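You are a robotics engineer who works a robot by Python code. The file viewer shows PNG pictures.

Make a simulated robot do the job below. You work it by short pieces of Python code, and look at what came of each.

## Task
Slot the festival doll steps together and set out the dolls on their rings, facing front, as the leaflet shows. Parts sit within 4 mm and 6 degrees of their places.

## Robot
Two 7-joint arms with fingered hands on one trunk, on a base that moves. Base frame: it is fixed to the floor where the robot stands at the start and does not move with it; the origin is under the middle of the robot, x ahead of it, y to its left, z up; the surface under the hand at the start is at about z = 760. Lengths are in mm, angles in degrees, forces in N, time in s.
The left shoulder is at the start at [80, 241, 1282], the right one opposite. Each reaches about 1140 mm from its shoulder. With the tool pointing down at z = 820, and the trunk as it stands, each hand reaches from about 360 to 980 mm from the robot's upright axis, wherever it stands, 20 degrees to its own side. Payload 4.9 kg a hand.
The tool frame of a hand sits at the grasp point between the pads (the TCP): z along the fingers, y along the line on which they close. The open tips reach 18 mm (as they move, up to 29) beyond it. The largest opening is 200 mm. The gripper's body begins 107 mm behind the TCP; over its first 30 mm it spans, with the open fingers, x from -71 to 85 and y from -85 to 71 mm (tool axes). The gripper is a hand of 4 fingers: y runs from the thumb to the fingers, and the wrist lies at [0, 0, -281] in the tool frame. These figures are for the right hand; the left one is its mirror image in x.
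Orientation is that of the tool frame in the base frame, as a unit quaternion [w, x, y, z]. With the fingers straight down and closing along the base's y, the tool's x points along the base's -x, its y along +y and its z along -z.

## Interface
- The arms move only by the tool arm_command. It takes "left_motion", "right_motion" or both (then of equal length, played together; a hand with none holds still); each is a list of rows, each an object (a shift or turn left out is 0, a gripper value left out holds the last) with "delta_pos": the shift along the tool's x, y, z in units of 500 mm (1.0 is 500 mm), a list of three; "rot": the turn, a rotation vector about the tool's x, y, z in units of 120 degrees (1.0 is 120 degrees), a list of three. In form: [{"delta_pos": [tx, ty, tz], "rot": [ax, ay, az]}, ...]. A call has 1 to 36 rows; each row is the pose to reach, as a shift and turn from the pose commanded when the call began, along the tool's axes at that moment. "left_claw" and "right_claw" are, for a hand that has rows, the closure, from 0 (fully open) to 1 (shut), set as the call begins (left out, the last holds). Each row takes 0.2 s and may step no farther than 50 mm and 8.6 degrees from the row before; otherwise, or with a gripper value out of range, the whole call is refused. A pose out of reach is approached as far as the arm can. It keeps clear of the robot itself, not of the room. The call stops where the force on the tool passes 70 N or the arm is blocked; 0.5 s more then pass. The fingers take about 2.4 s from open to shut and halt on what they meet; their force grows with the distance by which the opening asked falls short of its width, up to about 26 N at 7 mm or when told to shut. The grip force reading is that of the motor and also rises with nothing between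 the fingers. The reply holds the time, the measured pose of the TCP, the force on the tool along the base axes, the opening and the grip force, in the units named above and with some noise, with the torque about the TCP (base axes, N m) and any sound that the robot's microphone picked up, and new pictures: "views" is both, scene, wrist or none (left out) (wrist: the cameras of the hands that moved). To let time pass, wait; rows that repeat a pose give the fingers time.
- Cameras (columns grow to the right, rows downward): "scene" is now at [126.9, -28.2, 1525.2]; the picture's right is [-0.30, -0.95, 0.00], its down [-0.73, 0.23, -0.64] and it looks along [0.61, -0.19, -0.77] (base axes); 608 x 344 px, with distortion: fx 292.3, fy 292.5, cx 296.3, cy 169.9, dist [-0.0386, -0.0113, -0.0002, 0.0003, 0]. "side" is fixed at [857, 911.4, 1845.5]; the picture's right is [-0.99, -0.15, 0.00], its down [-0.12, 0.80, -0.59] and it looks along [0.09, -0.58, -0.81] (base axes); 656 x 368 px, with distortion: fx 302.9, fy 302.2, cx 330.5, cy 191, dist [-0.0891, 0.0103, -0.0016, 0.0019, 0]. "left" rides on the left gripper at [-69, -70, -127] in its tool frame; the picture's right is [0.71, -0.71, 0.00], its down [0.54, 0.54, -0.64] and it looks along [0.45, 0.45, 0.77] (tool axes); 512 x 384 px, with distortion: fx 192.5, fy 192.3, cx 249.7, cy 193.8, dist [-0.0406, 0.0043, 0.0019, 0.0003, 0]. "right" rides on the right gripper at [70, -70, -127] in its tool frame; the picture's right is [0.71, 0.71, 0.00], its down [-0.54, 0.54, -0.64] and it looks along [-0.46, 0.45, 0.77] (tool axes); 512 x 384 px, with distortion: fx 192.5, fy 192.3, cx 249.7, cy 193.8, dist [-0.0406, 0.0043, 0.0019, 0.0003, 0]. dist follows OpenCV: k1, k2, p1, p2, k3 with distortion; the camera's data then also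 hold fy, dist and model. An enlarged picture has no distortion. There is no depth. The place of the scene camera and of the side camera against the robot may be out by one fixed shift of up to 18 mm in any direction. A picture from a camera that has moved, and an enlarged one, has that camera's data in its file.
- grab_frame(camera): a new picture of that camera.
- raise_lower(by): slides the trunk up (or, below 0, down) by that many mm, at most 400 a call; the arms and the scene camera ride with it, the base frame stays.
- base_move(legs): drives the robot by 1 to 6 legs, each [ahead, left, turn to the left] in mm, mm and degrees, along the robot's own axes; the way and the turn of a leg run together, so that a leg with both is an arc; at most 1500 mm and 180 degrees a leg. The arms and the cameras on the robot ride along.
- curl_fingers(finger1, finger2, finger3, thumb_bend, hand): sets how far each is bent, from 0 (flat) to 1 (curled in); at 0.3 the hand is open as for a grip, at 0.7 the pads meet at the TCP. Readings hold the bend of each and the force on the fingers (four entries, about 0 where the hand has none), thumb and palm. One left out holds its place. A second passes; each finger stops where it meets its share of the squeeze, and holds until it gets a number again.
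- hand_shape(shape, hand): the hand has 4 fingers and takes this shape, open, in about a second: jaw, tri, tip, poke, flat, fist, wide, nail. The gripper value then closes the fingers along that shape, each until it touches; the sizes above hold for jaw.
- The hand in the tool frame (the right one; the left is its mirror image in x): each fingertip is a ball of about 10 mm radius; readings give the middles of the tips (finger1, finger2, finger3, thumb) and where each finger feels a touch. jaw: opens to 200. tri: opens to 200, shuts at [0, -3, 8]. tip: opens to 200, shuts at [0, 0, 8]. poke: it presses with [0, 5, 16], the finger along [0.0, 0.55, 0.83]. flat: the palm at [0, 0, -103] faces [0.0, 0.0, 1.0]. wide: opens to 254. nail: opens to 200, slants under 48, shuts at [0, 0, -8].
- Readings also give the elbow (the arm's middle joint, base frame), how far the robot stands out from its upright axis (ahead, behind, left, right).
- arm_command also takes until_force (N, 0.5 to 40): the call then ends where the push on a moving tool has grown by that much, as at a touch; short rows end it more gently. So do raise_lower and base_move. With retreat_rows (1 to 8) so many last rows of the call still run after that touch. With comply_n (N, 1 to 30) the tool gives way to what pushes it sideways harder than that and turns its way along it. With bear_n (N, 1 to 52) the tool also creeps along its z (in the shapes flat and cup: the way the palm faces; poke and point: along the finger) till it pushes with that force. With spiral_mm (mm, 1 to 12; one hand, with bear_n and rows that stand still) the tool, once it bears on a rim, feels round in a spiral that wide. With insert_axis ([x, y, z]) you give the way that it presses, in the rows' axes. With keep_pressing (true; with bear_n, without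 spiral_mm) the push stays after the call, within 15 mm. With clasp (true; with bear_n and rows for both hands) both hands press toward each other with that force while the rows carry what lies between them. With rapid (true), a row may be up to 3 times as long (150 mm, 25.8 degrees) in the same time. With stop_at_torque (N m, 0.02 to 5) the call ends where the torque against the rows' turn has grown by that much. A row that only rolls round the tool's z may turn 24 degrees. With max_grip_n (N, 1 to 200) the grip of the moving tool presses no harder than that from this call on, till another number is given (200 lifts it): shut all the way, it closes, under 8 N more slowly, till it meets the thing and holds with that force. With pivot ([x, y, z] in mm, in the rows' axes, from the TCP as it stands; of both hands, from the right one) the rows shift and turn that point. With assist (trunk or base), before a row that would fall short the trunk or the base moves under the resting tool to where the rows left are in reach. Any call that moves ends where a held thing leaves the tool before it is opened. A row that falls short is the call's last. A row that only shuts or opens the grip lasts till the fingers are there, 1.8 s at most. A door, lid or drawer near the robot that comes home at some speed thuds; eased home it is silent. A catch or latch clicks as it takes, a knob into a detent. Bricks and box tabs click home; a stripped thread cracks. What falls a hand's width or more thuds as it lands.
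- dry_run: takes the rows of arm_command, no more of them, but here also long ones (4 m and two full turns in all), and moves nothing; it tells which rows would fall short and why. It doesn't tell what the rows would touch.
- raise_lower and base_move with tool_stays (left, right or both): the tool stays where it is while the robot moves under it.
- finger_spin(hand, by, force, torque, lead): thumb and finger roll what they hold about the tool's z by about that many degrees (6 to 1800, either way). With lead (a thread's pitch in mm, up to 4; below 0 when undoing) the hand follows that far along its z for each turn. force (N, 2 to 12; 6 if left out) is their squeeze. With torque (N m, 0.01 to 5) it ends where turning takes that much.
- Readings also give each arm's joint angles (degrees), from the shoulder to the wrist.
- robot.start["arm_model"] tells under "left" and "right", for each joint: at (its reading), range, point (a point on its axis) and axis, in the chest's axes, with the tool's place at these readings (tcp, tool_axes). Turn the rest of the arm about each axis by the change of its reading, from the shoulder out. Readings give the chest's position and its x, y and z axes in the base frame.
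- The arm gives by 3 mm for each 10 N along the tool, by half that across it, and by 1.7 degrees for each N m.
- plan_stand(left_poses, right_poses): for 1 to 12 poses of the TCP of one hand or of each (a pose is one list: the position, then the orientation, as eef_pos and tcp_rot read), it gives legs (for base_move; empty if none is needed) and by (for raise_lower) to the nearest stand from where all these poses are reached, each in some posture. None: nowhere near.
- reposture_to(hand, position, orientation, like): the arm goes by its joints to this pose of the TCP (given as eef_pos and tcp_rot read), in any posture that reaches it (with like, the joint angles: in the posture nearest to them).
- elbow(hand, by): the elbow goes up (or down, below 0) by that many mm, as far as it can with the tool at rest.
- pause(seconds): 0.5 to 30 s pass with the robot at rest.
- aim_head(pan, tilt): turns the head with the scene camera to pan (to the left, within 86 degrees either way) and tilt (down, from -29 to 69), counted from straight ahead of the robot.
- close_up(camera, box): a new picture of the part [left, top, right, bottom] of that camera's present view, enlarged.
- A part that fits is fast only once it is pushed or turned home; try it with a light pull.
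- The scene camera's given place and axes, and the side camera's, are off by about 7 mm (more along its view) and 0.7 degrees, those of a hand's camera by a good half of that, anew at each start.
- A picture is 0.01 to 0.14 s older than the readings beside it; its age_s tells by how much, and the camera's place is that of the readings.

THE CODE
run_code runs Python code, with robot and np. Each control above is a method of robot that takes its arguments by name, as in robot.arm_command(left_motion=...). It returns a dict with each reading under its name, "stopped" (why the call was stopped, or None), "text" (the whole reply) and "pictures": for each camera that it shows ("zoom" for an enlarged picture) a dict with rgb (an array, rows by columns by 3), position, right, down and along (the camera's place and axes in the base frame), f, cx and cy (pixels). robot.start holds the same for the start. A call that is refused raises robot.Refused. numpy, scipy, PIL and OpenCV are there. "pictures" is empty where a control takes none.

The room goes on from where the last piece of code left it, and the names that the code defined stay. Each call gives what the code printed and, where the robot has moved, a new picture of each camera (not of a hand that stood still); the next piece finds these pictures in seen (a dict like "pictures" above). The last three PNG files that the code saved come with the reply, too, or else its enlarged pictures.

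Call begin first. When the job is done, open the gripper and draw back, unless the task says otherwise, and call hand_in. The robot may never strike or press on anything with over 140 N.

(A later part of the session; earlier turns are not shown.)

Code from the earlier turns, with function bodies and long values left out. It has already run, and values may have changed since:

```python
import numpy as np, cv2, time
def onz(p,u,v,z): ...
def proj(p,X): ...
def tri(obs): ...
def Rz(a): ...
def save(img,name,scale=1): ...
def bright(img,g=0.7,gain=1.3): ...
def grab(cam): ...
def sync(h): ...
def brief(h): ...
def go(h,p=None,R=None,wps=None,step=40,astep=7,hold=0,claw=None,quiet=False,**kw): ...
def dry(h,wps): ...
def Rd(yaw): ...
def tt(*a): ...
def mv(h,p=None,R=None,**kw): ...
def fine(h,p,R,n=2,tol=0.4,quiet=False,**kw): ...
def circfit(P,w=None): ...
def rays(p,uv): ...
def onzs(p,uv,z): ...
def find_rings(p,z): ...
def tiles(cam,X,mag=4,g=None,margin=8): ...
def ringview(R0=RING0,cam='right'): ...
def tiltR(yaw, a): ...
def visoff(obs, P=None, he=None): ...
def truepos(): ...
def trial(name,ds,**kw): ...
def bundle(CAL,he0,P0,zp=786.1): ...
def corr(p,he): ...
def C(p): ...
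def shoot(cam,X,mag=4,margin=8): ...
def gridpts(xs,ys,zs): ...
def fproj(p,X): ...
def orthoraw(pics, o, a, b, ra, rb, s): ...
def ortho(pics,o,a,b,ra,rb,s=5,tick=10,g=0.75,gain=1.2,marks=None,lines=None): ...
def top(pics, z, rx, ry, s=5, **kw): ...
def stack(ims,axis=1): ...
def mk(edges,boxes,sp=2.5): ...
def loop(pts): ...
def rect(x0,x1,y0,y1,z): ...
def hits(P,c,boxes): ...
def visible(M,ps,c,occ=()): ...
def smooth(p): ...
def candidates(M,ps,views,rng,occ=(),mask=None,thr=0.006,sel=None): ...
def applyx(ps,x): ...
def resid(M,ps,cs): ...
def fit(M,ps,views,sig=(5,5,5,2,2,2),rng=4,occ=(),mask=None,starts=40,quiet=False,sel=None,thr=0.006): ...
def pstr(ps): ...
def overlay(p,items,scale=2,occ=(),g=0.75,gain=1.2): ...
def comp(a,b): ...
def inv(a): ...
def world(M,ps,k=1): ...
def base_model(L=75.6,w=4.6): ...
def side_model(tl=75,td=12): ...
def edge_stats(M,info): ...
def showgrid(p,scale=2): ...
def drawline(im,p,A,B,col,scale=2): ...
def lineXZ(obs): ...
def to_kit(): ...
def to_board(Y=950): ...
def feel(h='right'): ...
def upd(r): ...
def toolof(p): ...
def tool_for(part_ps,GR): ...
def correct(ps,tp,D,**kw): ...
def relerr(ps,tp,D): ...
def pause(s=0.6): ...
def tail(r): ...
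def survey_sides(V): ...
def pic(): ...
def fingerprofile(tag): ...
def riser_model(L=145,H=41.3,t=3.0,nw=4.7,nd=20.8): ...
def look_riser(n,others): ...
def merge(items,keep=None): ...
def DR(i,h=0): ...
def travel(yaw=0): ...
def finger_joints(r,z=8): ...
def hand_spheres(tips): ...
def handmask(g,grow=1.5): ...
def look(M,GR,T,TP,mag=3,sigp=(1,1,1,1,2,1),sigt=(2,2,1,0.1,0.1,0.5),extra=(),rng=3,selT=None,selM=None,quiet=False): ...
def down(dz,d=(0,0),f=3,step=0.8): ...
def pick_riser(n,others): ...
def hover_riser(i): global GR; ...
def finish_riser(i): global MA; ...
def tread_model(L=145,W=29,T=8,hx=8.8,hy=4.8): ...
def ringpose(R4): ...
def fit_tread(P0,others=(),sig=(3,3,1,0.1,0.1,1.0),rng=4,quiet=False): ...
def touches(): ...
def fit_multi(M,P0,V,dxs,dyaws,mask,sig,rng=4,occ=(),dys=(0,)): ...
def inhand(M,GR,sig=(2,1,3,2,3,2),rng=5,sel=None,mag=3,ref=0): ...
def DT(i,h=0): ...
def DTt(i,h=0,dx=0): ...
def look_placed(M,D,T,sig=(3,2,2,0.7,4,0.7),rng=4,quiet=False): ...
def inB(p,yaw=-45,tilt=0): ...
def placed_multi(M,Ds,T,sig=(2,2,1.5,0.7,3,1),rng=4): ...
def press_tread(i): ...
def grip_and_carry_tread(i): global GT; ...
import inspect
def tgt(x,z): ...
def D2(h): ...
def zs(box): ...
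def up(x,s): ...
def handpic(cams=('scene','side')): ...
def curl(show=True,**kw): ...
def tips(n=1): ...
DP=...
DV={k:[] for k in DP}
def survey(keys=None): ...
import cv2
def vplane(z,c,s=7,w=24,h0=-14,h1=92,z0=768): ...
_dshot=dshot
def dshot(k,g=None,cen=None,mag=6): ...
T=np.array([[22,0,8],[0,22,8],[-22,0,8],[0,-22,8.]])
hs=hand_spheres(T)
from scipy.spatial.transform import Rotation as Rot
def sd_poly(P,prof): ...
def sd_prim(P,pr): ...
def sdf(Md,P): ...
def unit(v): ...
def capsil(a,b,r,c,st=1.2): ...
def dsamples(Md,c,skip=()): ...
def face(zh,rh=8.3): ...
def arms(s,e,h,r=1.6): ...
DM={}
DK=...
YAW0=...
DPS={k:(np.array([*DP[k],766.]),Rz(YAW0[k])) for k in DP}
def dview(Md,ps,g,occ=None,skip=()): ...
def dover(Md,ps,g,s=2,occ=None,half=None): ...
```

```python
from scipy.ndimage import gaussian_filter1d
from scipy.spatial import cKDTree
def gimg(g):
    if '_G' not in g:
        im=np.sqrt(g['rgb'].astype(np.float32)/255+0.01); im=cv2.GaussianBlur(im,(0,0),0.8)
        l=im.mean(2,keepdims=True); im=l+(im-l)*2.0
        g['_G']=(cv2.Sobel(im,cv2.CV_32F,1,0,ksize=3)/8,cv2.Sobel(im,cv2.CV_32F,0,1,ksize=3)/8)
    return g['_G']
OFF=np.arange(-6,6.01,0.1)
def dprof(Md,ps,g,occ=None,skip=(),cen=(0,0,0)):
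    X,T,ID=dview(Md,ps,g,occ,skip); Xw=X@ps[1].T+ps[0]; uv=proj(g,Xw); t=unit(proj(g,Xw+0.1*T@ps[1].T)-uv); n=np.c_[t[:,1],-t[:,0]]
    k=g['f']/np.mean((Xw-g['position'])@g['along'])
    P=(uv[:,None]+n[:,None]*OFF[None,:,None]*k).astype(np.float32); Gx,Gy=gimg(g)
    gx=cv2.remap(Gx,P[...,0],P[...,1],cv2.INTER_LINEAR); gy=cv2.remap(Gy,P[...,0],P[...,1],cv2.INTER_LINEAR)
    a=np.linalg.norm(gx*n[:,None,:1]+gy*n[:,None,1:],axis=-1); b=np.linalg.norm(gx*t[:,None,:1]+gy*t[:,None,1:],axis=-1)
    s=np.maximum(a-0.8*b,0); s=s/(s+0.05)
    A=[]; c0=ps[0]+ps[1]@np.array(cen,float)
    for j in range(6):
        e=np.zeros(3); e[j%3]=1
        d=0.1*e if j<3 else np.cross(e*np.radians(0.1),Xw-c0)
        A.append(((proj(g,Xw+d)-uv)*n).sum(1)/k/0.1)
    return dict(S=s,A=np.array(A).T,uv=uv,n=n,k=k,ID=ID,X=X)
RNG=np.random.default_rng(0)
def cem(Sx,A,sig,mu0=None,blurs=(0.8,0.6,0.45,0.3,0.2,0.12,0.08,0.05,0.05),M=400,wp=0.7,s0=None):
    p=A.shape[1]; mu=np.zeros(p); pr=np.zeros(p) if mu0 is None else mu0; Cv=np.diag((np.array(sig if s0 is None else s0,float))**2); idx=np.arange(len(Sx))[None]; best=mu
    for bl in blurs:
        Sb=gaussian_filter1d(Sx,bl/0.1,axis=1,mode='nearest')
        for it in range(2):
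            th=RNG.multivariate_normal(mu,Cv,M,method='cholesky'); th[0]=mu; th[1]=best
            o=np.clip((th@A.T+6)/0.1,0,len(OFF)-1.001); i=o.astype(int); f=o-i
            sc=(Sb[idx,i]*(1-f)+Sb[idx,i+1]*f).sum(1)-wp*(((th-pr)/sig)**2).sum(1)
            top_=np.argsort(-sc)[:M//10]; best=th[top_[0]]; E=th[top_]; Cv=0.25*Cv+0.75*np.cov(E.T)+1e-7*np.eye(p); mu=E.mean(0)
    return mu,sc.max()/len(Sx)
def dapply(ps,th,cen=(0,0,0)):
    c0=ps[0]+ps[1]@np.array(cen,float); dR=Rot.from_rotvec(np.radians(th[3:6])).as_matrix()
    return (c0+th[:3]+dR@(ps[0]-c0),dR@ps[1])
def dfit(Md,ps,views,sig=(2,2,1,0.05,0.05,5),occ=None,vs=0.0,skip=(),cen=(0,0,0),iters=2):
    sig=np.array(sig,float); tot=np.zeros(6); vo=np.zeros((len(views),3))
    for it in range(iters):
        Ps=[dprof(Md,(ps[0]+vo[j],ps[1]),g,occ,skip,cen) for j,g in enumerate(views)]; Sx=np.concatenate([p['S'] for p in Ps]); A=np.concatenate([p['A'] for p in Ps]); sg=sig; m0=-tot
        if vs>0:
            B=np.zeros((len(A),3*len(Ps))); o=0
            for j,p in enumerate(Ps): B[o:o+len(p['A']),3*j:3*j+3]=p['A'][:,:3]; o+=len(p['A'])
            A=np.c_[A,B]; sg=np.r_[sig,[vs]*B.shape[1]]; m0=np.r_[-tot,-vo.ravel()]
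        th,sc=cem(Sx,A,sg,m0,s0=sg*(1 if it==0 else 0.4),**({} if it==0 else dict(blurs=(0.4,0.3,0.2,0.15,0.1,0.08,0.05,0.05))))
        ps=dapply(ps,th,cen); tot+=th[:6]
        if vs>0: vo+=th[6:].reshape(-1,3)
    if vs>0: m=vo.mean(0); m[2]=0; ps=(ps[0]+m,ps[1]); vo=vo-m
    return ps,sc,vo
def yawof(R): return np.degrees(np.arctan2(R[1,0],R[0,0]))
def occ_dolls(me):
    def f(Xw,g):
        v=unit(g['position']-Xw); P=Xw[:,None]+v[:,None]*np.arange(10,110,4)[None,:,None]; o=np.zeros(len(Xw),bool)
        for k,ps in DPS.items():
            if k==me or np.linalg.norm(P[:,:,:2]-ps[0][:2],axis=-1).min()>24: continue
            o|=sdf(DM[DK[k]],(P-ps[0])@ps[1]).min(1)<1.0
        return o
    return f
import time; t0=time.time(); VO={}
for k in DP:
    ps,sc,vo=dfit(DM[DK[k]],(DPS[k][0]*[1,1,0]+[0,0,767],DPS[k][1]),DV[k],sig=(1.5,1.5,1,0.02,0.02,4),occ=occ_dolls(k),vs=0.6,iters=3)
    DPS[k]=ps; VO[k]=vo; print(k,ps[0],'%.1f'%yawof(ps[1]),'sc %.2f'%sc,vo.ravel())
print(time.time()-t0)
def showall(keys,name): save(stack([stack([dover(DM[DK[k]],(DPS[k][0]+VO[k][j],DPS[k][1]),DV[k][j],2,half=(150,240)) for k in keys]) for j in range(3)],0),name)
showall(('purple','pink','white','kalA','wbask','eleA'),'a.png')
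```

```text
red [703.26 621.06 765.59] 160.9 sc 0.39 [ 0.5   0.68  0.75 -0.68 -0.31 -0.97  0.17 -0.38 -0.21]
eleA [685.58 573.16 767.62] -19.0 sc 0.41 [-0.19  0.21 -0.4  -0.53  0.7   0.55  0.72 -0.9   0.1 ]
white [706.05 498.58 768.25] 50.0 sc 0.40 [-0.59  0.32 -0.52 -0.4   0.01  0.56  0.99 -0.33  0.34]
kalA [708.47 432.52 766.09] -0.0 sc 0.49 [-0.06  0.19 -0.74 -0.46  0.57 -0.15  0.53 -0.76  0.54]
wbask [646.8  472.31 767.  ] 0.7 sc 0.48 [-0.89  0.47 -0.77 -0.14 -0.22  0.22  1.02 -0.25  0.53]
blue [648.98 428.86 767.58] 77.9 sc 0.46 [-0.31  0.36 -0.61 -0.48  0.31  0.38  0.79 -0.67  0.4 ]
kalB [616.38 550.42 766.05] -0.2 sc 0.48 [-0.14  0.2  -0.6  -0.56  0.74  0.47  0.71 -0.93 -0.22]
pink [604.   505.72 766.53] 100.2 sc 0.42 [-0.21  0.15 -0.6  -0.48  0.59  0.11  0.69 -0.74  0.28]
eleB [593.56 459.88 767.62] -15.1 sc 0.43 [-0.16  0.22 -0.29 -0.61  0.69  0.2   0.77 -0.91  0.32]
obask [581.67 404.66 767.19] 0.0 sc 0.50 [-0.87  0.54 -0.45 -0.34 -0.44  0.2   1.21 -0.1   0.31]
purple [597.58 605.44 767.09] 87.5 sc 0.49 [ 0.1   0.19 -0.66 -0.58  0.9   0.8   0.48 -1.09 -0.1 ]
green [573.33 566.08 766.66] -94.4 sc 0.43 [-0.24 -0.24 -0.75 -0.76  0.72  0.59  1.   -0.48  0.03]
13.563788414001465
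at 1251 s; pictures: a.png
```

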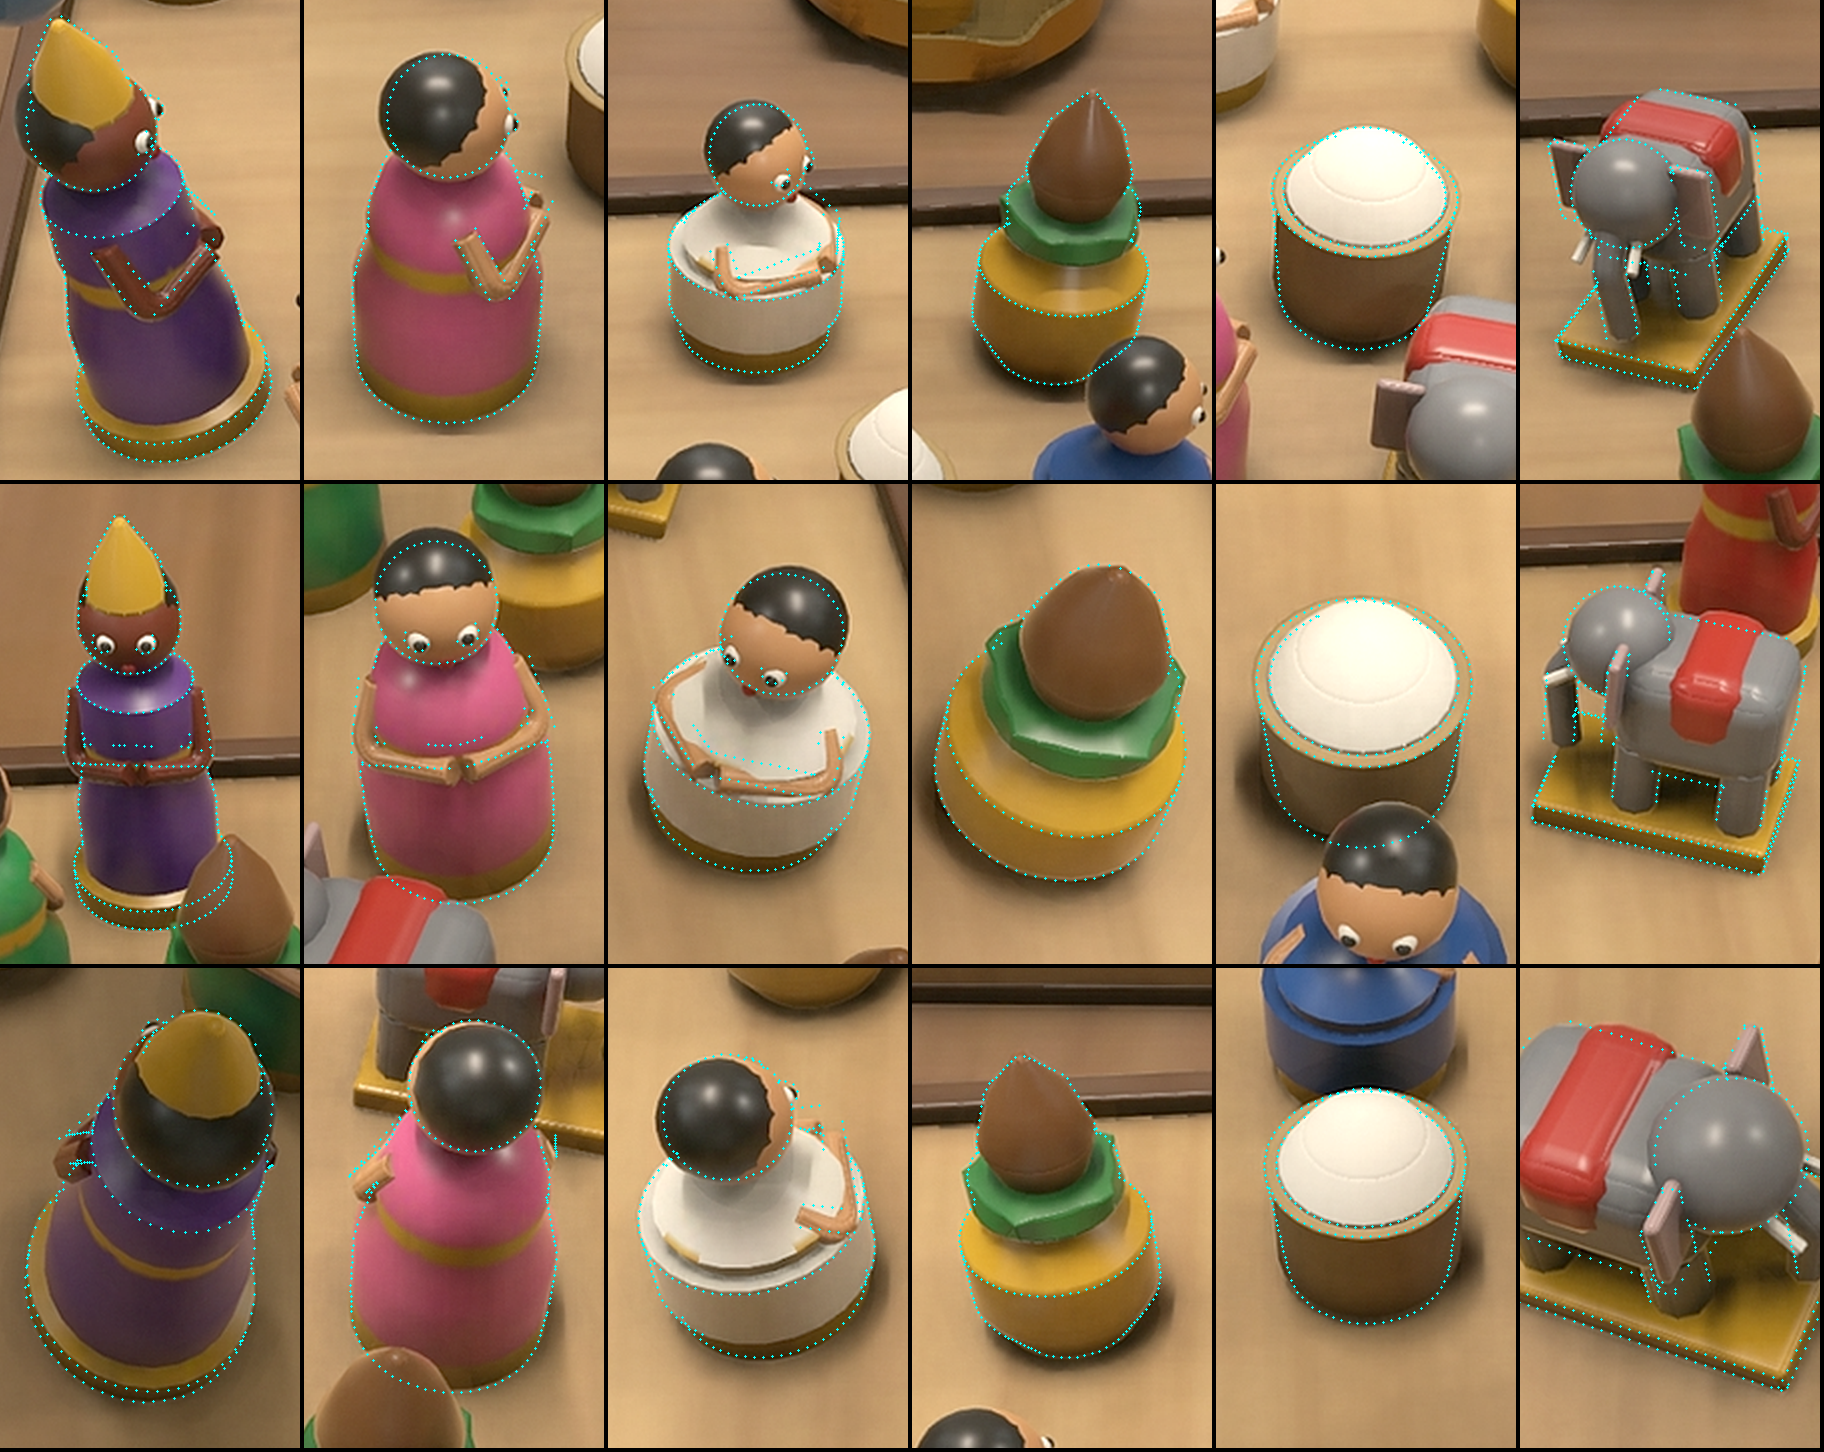

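```python
def face2(p): 
    zh=p['zh']; return [('sph',(0,0,zh),p['rh']),('sph',(p['hx'],0,zh+p['hz']),p['rr'])]+[('sph',(-p['ex'],s*p['ey'],zh+p['ez']),p['er']) for s in(1,-1)]
def arms2(p): return arms((p['sx'],p['sy'],p['sz']),(p['ax'],p['ay'],p['az']),(p['wx'],1,p['wz']),p['ar'])
def b_crown(p): return [('sor',[(0,0),(p['r0'],0),(p['r0'],p['z0']),(p['r1'],p['z0']+.2),(p['r2'],p['z2']),(p['r3'],p['z3']),(p['r4'],p['z4']),(4,p['z4']+3),(0,p['z4']+3.1)])]+face2(p)+[('sor',[(0,p['zh']+4),(p['c0'],p['zh']+4.1),(p['c1'],p['cz']),(0.6,p['top']),(0,p['top']+.1)]),('circ',p['r1'],p['z0']+.2),('circ',p['r4'],p['z4'])]+arms2(p)
def b_tall(p): return [('sor',[(0,0),(p['r0'],0),(p['r1'],p['z1']),(p['r2'],p['z2']),(p['r3'],p['z3']),(p['r4'],p['z4']),(p['r5'],p['z5']),(4,p['z5']+4),(0,p['z5']+4.1)])]+face2(p)+arms2(p)
def b_short(p): return [('sor',[(0,0),(p['r0'],0),(p['r0']+.2,4),(p['r1'],p['z1']),(p['r1'],p['z2']),(p['r3'],p['z2']+.2),(p['r3'],p['z3']),(4,p['z4']),(0,p['z4']+.1)])]+face2(p)+[('circ',p['r1'],p['z2'])]+arms2(p)
def b_kal(p): return [('sor',[(0,0),(p['r0'],0),(p['r1'],p['z1']),(p['r1'],p['z2']),(8,26),(p['r3'],p['z3']),(p['r3']+.5,p['z4']),(7,p['z4']+.1),(p['r5'],p['z5']),(p['r6'],p['z6']),(0.6,p['top']),(0,p['top']+.1)]),('circ',p['r1'],p['z2'])]
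def b_bask(p): return [('sor',[(0,0),(p['r0'],0),(p['r1'],p['z1']),(p['r2'],p['z1']+.1),(p['r3'],p['z3']),(0,p['top'])]),('circ',p['r1'],p['z1']),('circ',p['r2'],p['z1']+.1)]
def b_ele(p):
    a,b,h=p['a'],p['b'],p['h']
    return [('box',(0,0,h/2),(a,b,h/2),0.6),('box',(p['bx'],0,p['bz']),(p['ba'],p['bb'],p['bc']),p['br']),('sph',(p['hx'],0,p['hz']),p['hr'])]+[('cap',(x,s*p['ly'],h+1),(x,s*p['ly'],14),p['lr']) for x in(p['l0'],p['l1']) for s in(1,-1)]+[('box',(p['ex'],s*p['ey'],p['ez']),(1,3.3,p['ec']),0.6) for s in(1,-1)]+[('cap',(p['tx'],0,22),(p['tx2'],0,9),2.6)]+[('line',(-a+.3,s*(b-.3),h),(a-.3,s*(b-.3),h)) for s in(1,-1)]+[('line',(s*(a-.3),-b+.3,h),(s*(a-.3),b-.3,h)) for s in(1,-1)]
FP=dict(rh=8.3,hx=1.0,hz=1.0,rr=8.1,ex=7.4,ey=3.2,ez=0.8,er=1.7,ar=1.6)
P0={'crown':dict(FP,r0=14,z0=4,r1=12,r2=12,z2=17,r3=9.7,z3=29,r4=9.6,z4=42,zh=53,c0=6.6,c1=5.8,cz=63,top=72,sx=-.5,sy=9.5,sz=39,ax=-4.5,ay=11,az=29.5,wx=-11.5,wz=34),
'tall':dict(FP,r0=13.6,r1=14,z1=6,r2=14,z2=15,r3=11.5,z3=26,r4=11.3,z4=31,r5=9.3,z5=37.5,zh=48,sx=-.5,sy=10.5,sz=34,ax=-5,ay=13,az=25.5,wx=-13.5,wz=30.5),
'short':dict(FP,r0=13.6,r1=15.5,z1=6,z2=17.5,r3=13.3,z3=20,z4=28,zh=36,sx=-.5,sy=11,sz=24,ax=-6,ay=13.5,az=18.5,wx=-15,wz=22),
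'kal':dict(r0=9.5,r1=15,z1=7.5,z2=18.2,r3=11,z3=26.5,z4=30.5,r5=9,z5=37,r6=6.5,z6=45,top=52),
'bask':dict(r0=12.3,r1=14.6,z1=22,r2=12.8,r3=9,z3=28,top=31),
'ele':dict(a=20,b=13,h=4,bx=5,bz=22.5,ba=14,bb=11,bc=9.5,br=4,hx=-11,hz=31,hr=8.6,ly=7,lr=3.7,l0=-4,l1=14,ex=-8,ey=11,ez=28.5,ec=7.5,tx=-19.5,tx2=-19.5)}
BLD=dict(crown=b_crown,tall=b_tall,short=b_short,kal=b_kal,bask=b_bask,ele=b_ele)
PR={k:dict(P0[DK[k]]) for k in DP}
for q in('z2','z3','z4','zh','cz','top','sz','az','wz'): PR['red'][q]*=0.94
VOc=np.array([(-0.25,0.25,-0.6),(-0.55,0.65,0.35),(0.78,-0.8,0.25)])
def refine(keys,views,sp=0.7,vo=None,iters=3,fixz=True):
    # keys share one set of dimensions; views[k] lists pictures
    p=dict(PR[keys[0]]); names=list(p); B=BLD[DK[keys[0]]]; p00=np.array([p[n] for n in names])
    for it in range(iters):
        rows=[];rs=[];ws=[]; nv=sum(len(views[k]) for k in keys); NP=len(names)+6*len(keys)+3*nv; iv=0
        for ik,k in enumerate(keys):
            for j,g in enumerate(views[k]):
                ps=(DPS[k][0]+VO[k][j],DPS[k][1]); d=dprof(B(p),ps,g,occ_dolls(k)); w=np.exp(-0.5*(OFF/(1.0 if it==0 else 0.6))**2); i=(d['S']*w).argmax(1); r=OFF[i]; wt=d['S'][np.arange(len(i)),i]
                J=np.zeros((len(r),NP)); c=ps[1].T@(g['position']-ps[0])
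                for a,n in enumerate(names):
                    q=dict(p); q[n]+=0.25; X,T,ID=dsamples(B(q),c); uv=proj(g,X@ps[1].T+ps[0]); tr=cKDTree(np.c_[uv,ID*1e3]); dd,ii=tr.query(np.c_[d['uv'],d['ID']*1e3])
                    J[:,a]=np.where(dd<0.9*d['k'],np.clip(((uv[ii]-d['uv'])*d['n']).sum(1)/d['k']/0.25,-1.5,1.5),0)
                o=len(names)+6*ik; J[:,o:o+6]=d['A']; o=len(names)+6*len(keys)+3*iv; J[:,o:o+3]=d['A'][:,:3]; iv+=1
                rows.append(J);rs.append(r);ws.append(wt)
        J=np.concatenate(rows); r=np.concatenate(rs); wt=np.concatenate(ws); sg=np.r_[[sp]*len(names),[1,1,0.02,0.02,0.02,3]*len(keys),[0.15]*3*nv]; m0=np.zeros(NP); m0[:len(names)]=p00-[p[n] for n in names]; x=np.zeros(NP)
        for _ in range(8):
            W=wt/0.3**2/(1+((r-J@x)/0.3)**2)*0.3; x=np.linalg.solve(J.T@(J*W[:,None])+np.diag(1/sg**2),J.T@(W*r)+m0/sg**2)
        for a,n in enumerate(names): p[n]+=x[a]
        iv=0
        for ik,k in enumerate(keys):
            o=len(names)+6*ik; DPS[k]=dapply(DPS[k],x[o:o+6])
            for j in range(len(views[k])): o=len(names)+6*len(keys)+3*iv; VO[k][j]+=x[o:o+3]; iv+=1
    for k in keys: PR[k]=dict(p); MD[k]=B(p)
    print(keys,{n:round(v,1) for n,v in p.items()},[(DPS[k][0],round(yawof(DPS[k][1]),1)) for k in keys])
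MD={}
for k in DP: DPS[k]=(DPS[k][0]*[1,1,0]+[0,0,767],Rz(yawof(DPS[k][1]))); VO[k]=VOc.copy()
for ks_ in(['red'],['purple'],['pink'],['green'],['white'],['blue'],['kalA','kalB'],['wbask','obask'],['eleA','eleB']): refine(ks_,DV)
def showall(keys,name): save(stack([stack([dover(MD[k],(DPS[k][0]+VO[k][j],DPS[k][1]),DV[k][j],2,half=(150,240)) for k in keys]) for j in range(3)],0),name)
showall(('purple','pink','white','kalA','wbask','eleA'),'a.png'); showall(('red','green','blue','kalB','obask','eleB'),'b.png')
```

```text
['red'] {'rh': np.float64(8.4), 'hx': np.float64(0.8), 'hz': np.float64(1.2), 'rr': np.float64(8.5), 'ex': np.float64(7.1), 'ey': np.float64(2.9), 'ez': np.float64(0.6), 'er': np.float64(1.5), 'ar': np.float64(1.8), 'r0': np.float64(13.9), 'z0': np.float64(3.7), 'r1': np.float64(11.6), 'r2': np.float64(12.0), 'z2': np.float64(16.1), 'r3': np.float64(9.7), 'z3': np.float64(27.2), 'r4': np.float64(9.5), 'z4': np.float64(38.4), 'zh': np.float64(49.7), 'c0': np.float64(6.7), 'c1': np.float64(5.5), 'cz': np.float64(59.1), 'top': np.float64(67.8), 'sx': np.float64(-0.5), 'sy': np.float64(9.9), 'sz': np.float64(36.7), 'ax': np.float64(-4.5), 'ay': np.float64(11.3), 'az': np.float64(27.6), 'wx': np.float64(-11.6), 'wz': np.float64(31.8)} [(array([703.2, 621. , 767. ]), np.float64(161.8))]
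['purple'] {'rh': np.float64(8.3), 'hx': np.float64(1.0), 'hz': np.float64(1.2), 'rr': np.float64(8.3), 'ex': np.float64(7.4), 'ey': np.float64(3.2), 'ez': np.float64(0.7), 'er': np.float64(1.6), 'ar': np.float64(1.8), 'r0': np.float64(13.9), 'z0': np.float64(5.1), 'r1': np.float64(11.7), 'r2': np.float64(11.9), 'z2': np.float64(16.9), 'r3': np.float64(9.8), 'z3': np.float64(29.0), 'r4': np.float64(9.5), 'z4': np.float64(42.1), 'zh': np.float64(53.2), 'c0': np.float64(6.8), 'c1': np.float64(5.6), 'cz': np.float64(63.0), 'top': np.float64(71.8), 'sx': np.float64(-0.4), 'sy': np.float64(9.5), 'sz': np.float64(39.0), 'ax': np.float64(-4.0), 'ay': np.float64(10.8), 'az': np.float64(29.4), 'wx': np.float64(-11.0), 'wz': np.float64(33.6)} [(array([597.52, 605.38, 767.  ]), np.float64(90.0))]
['pink'] {'rh': np.float64(8.4), 'hx': np.float64(1.3), 'hz': np.float64(1.4), 'rr': np.float64(8.1), 'ex': np.float64(7.4), 'ey': np.float64(3.1), 'ez': np.float64(0.6), 'er': np.float64(1.6), 'ar': np.float64(1.3), 'r0': np.float64(13.7), 'r1': np.float64(13.8), 'z1': np.float64(6.0), 'r2': np.float64(14.0), 'z2': np.float64(15.3), 'r3': np.float64(11.8), 'z3': np.float64(26.1), 'r4': np.float64(11.3), 'z4': np.float64(31.0), 'r5': np.float64(9.2), 'z5': np.float64(37.4), 'zh': np.float64(47.6), 'sx': np.float64(-0.9), 'sy': np.float64(10.4), 'sz': np.float64(34.1), 'ax': np.float64(-5.0), 'ay': np.float64(13.2), 'az': np.float64(25.2), 'wx': np.float64(-13.2), 'wz': np.float64(30.0)} [(array([603.97, 505.62, 767.  ]), np.float64(100.9))]
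['green'] {'rh': np.float64(8.4), 'hx': np.float64(1.4), 'hz': np.float64(1.4), 'rr': np.float64(8.1), 'ex': np.float64(7.4), 'ey': np.float64(3.1), 'ez': np.float64(0.6), 'er': np.float64(1.5), 'ar': np.float64(1.6), 'r0': np.float64(13.7), 'r1': np.float64(13.8), 'z1': np.float64(6.0), 'r2': np.float64(14.0), 'z2': np.float64(15.3), 'r3': np.float64(11.6), 'z3': np.float64(26.1), 'r4': np.float64(11.3), 'z4': np.float64(30.9), 'r5': np.float64(9.1), 'z5': np.float64(37.3), 'zh': np.float64(47.7), 'sx': np.float64(-0.4), 'sy': np.float64(10.2), 'sz': np.float64(33.9), 'ax': np.float64(-5.0), 'ay': np.float64(13.1), 'az': np.float64(25.3), 'wx': np.float64(-14.1), 'wz': np.float64(30.1)} [(array([573.4 , 565.96, 767.  ]), np.float64(-94.8))]
['white'] {'rh': np.float64(8.3), 'hx': np.float64(1.4), 'hz': np.float64(1.3), 'rr': np.float64(8.1), 'ex': np.float64(7.5), 'ey': np.float64(3.2), 'ez': np.float64(0.5), 'er': np.float64(1.5), 'ar': np.float64(1.3), 'r0': np.float64(13.8), 'r1': np.float64(15.4), 'z1': np.float64(6.1), 'z2': np.float64(18.2), 'r3': np.float64(13.6), 'z3': np.float64(20.2), 'z4': np.float64(28.1), 'zh': np.float64(35.6), 'sx': np.float64(-0.2), 'sy': np.float64(11.1), 'sz': np.float64(23.8), 'ax': np.float64(-5.9), 'ay': np.float64(13.5), 'az': np.float64(18.0), 'wx': np.float64(-15.2), 'wz': np.float64(21.5)} [(array([706.38, 498.55, 767.  ]), np.float64(50.9))]
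['blue'] {'rh': np.float64(8.3), 'hx': np.float64(1.4), 'hz': np.float64(1.5), 'rr': np.float64(8.0), 'ex': np.float64(7.5), 'ey': np.float64(3.2), 'ez': np.float64(0.7), 'er': np.float64(1.5), 'ar': np.float64(1.4), 'r0': np.float64(13.7), 'r1': np.float64(15.4), 'z1': np.float64(6.2), 'z2': np.float64(18.1), 'r3': np.float64(13.4), 'z3': np.float64(20.1), 'z4': np.float64(28.0), 'zh': np.float64(35.4), 'sx': np.float64(-0.2), 'sy': np.float64(11.1), 'sz': np.float64(23.8), 'ax': np.float64(-5.7), 'ay': np.float64(13.5), 'az': np.float64(18.1), 'wx': np.float64(-15.3), 'wz': np.float64(21.3)} [(array([649.  , 428.84, 767.  ]), np.float64(78.2))]
['kalA', 'kalB'] {'r0': np.float64(10.3), 'r1': np.float64(14.9), 'z1': np.float64(7.1), 'z2': np.float64(18.3), 'r3': np.float64(10.9), 'z3': np.float64(26.6), 'z4': np.float64(30.2), 'r5': np.float64(8.8), 'z5': np.float64(37.1), 'r6': np.float64(6.2), 'z6': np.float64(45.0), 'top': np.float64(52.6)} [(array([708.4 , 432.34, 767.  ]), np.float64(-0.0)), (array([616.36, 550.48, 767.  ]), np.float64(-0.2))]
['wbask', 'obask'] {'r0': np.float64(13.2), 'r1': np.float64(14.8), 'z1': np.float64(21.5), 'r2': np.float64(12.8), 'r3': np.float64(9.0), 'z3': np.float64(27.6), 'top': np.float64(31.0)} [(array([647.04, 472.1 , 767.  ]), np.float64(0.7)), (array([581.8 , 404.29, 767.  ]), np.float64(0.0))]
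['eleA', 'eleB'] {'a': np.float64(20.1), 'b': np.float64(13.1), 'h': np.float64(4.1), 'bx': np.float64(5.1), 'bz': np.float64(23.8), 'ba': np.float64(13.6), 'bb': np.float64(10.9), 'bc': np.float64(9.5), 'br': np.float64(4.9), 'hx': np.float64(-10.1), 'hz': np.float64(31.0), 'hr': np.float64(8.9), 'ly': np.float64(6.6), 'lr': np.float64(3.8), 'l0': np.float64(-4.0), 'l1': np.float64(13.9), 'ex': np.float64(-8.0), 'ey': np.float64(10.6), 'ez': np.float64(28.4), 'ec': np.float64(7.2), 'tx': np.float64(-19.9), 'tx2': np.float64(-18.3)} [(array([685.64, 573.2 , 767.01]), np.float64(-19.0)), (array([593.54, 459.81, 767.01]), np.float64(-15.1))]
at 1251 s; pictures: a.png, b.png
```

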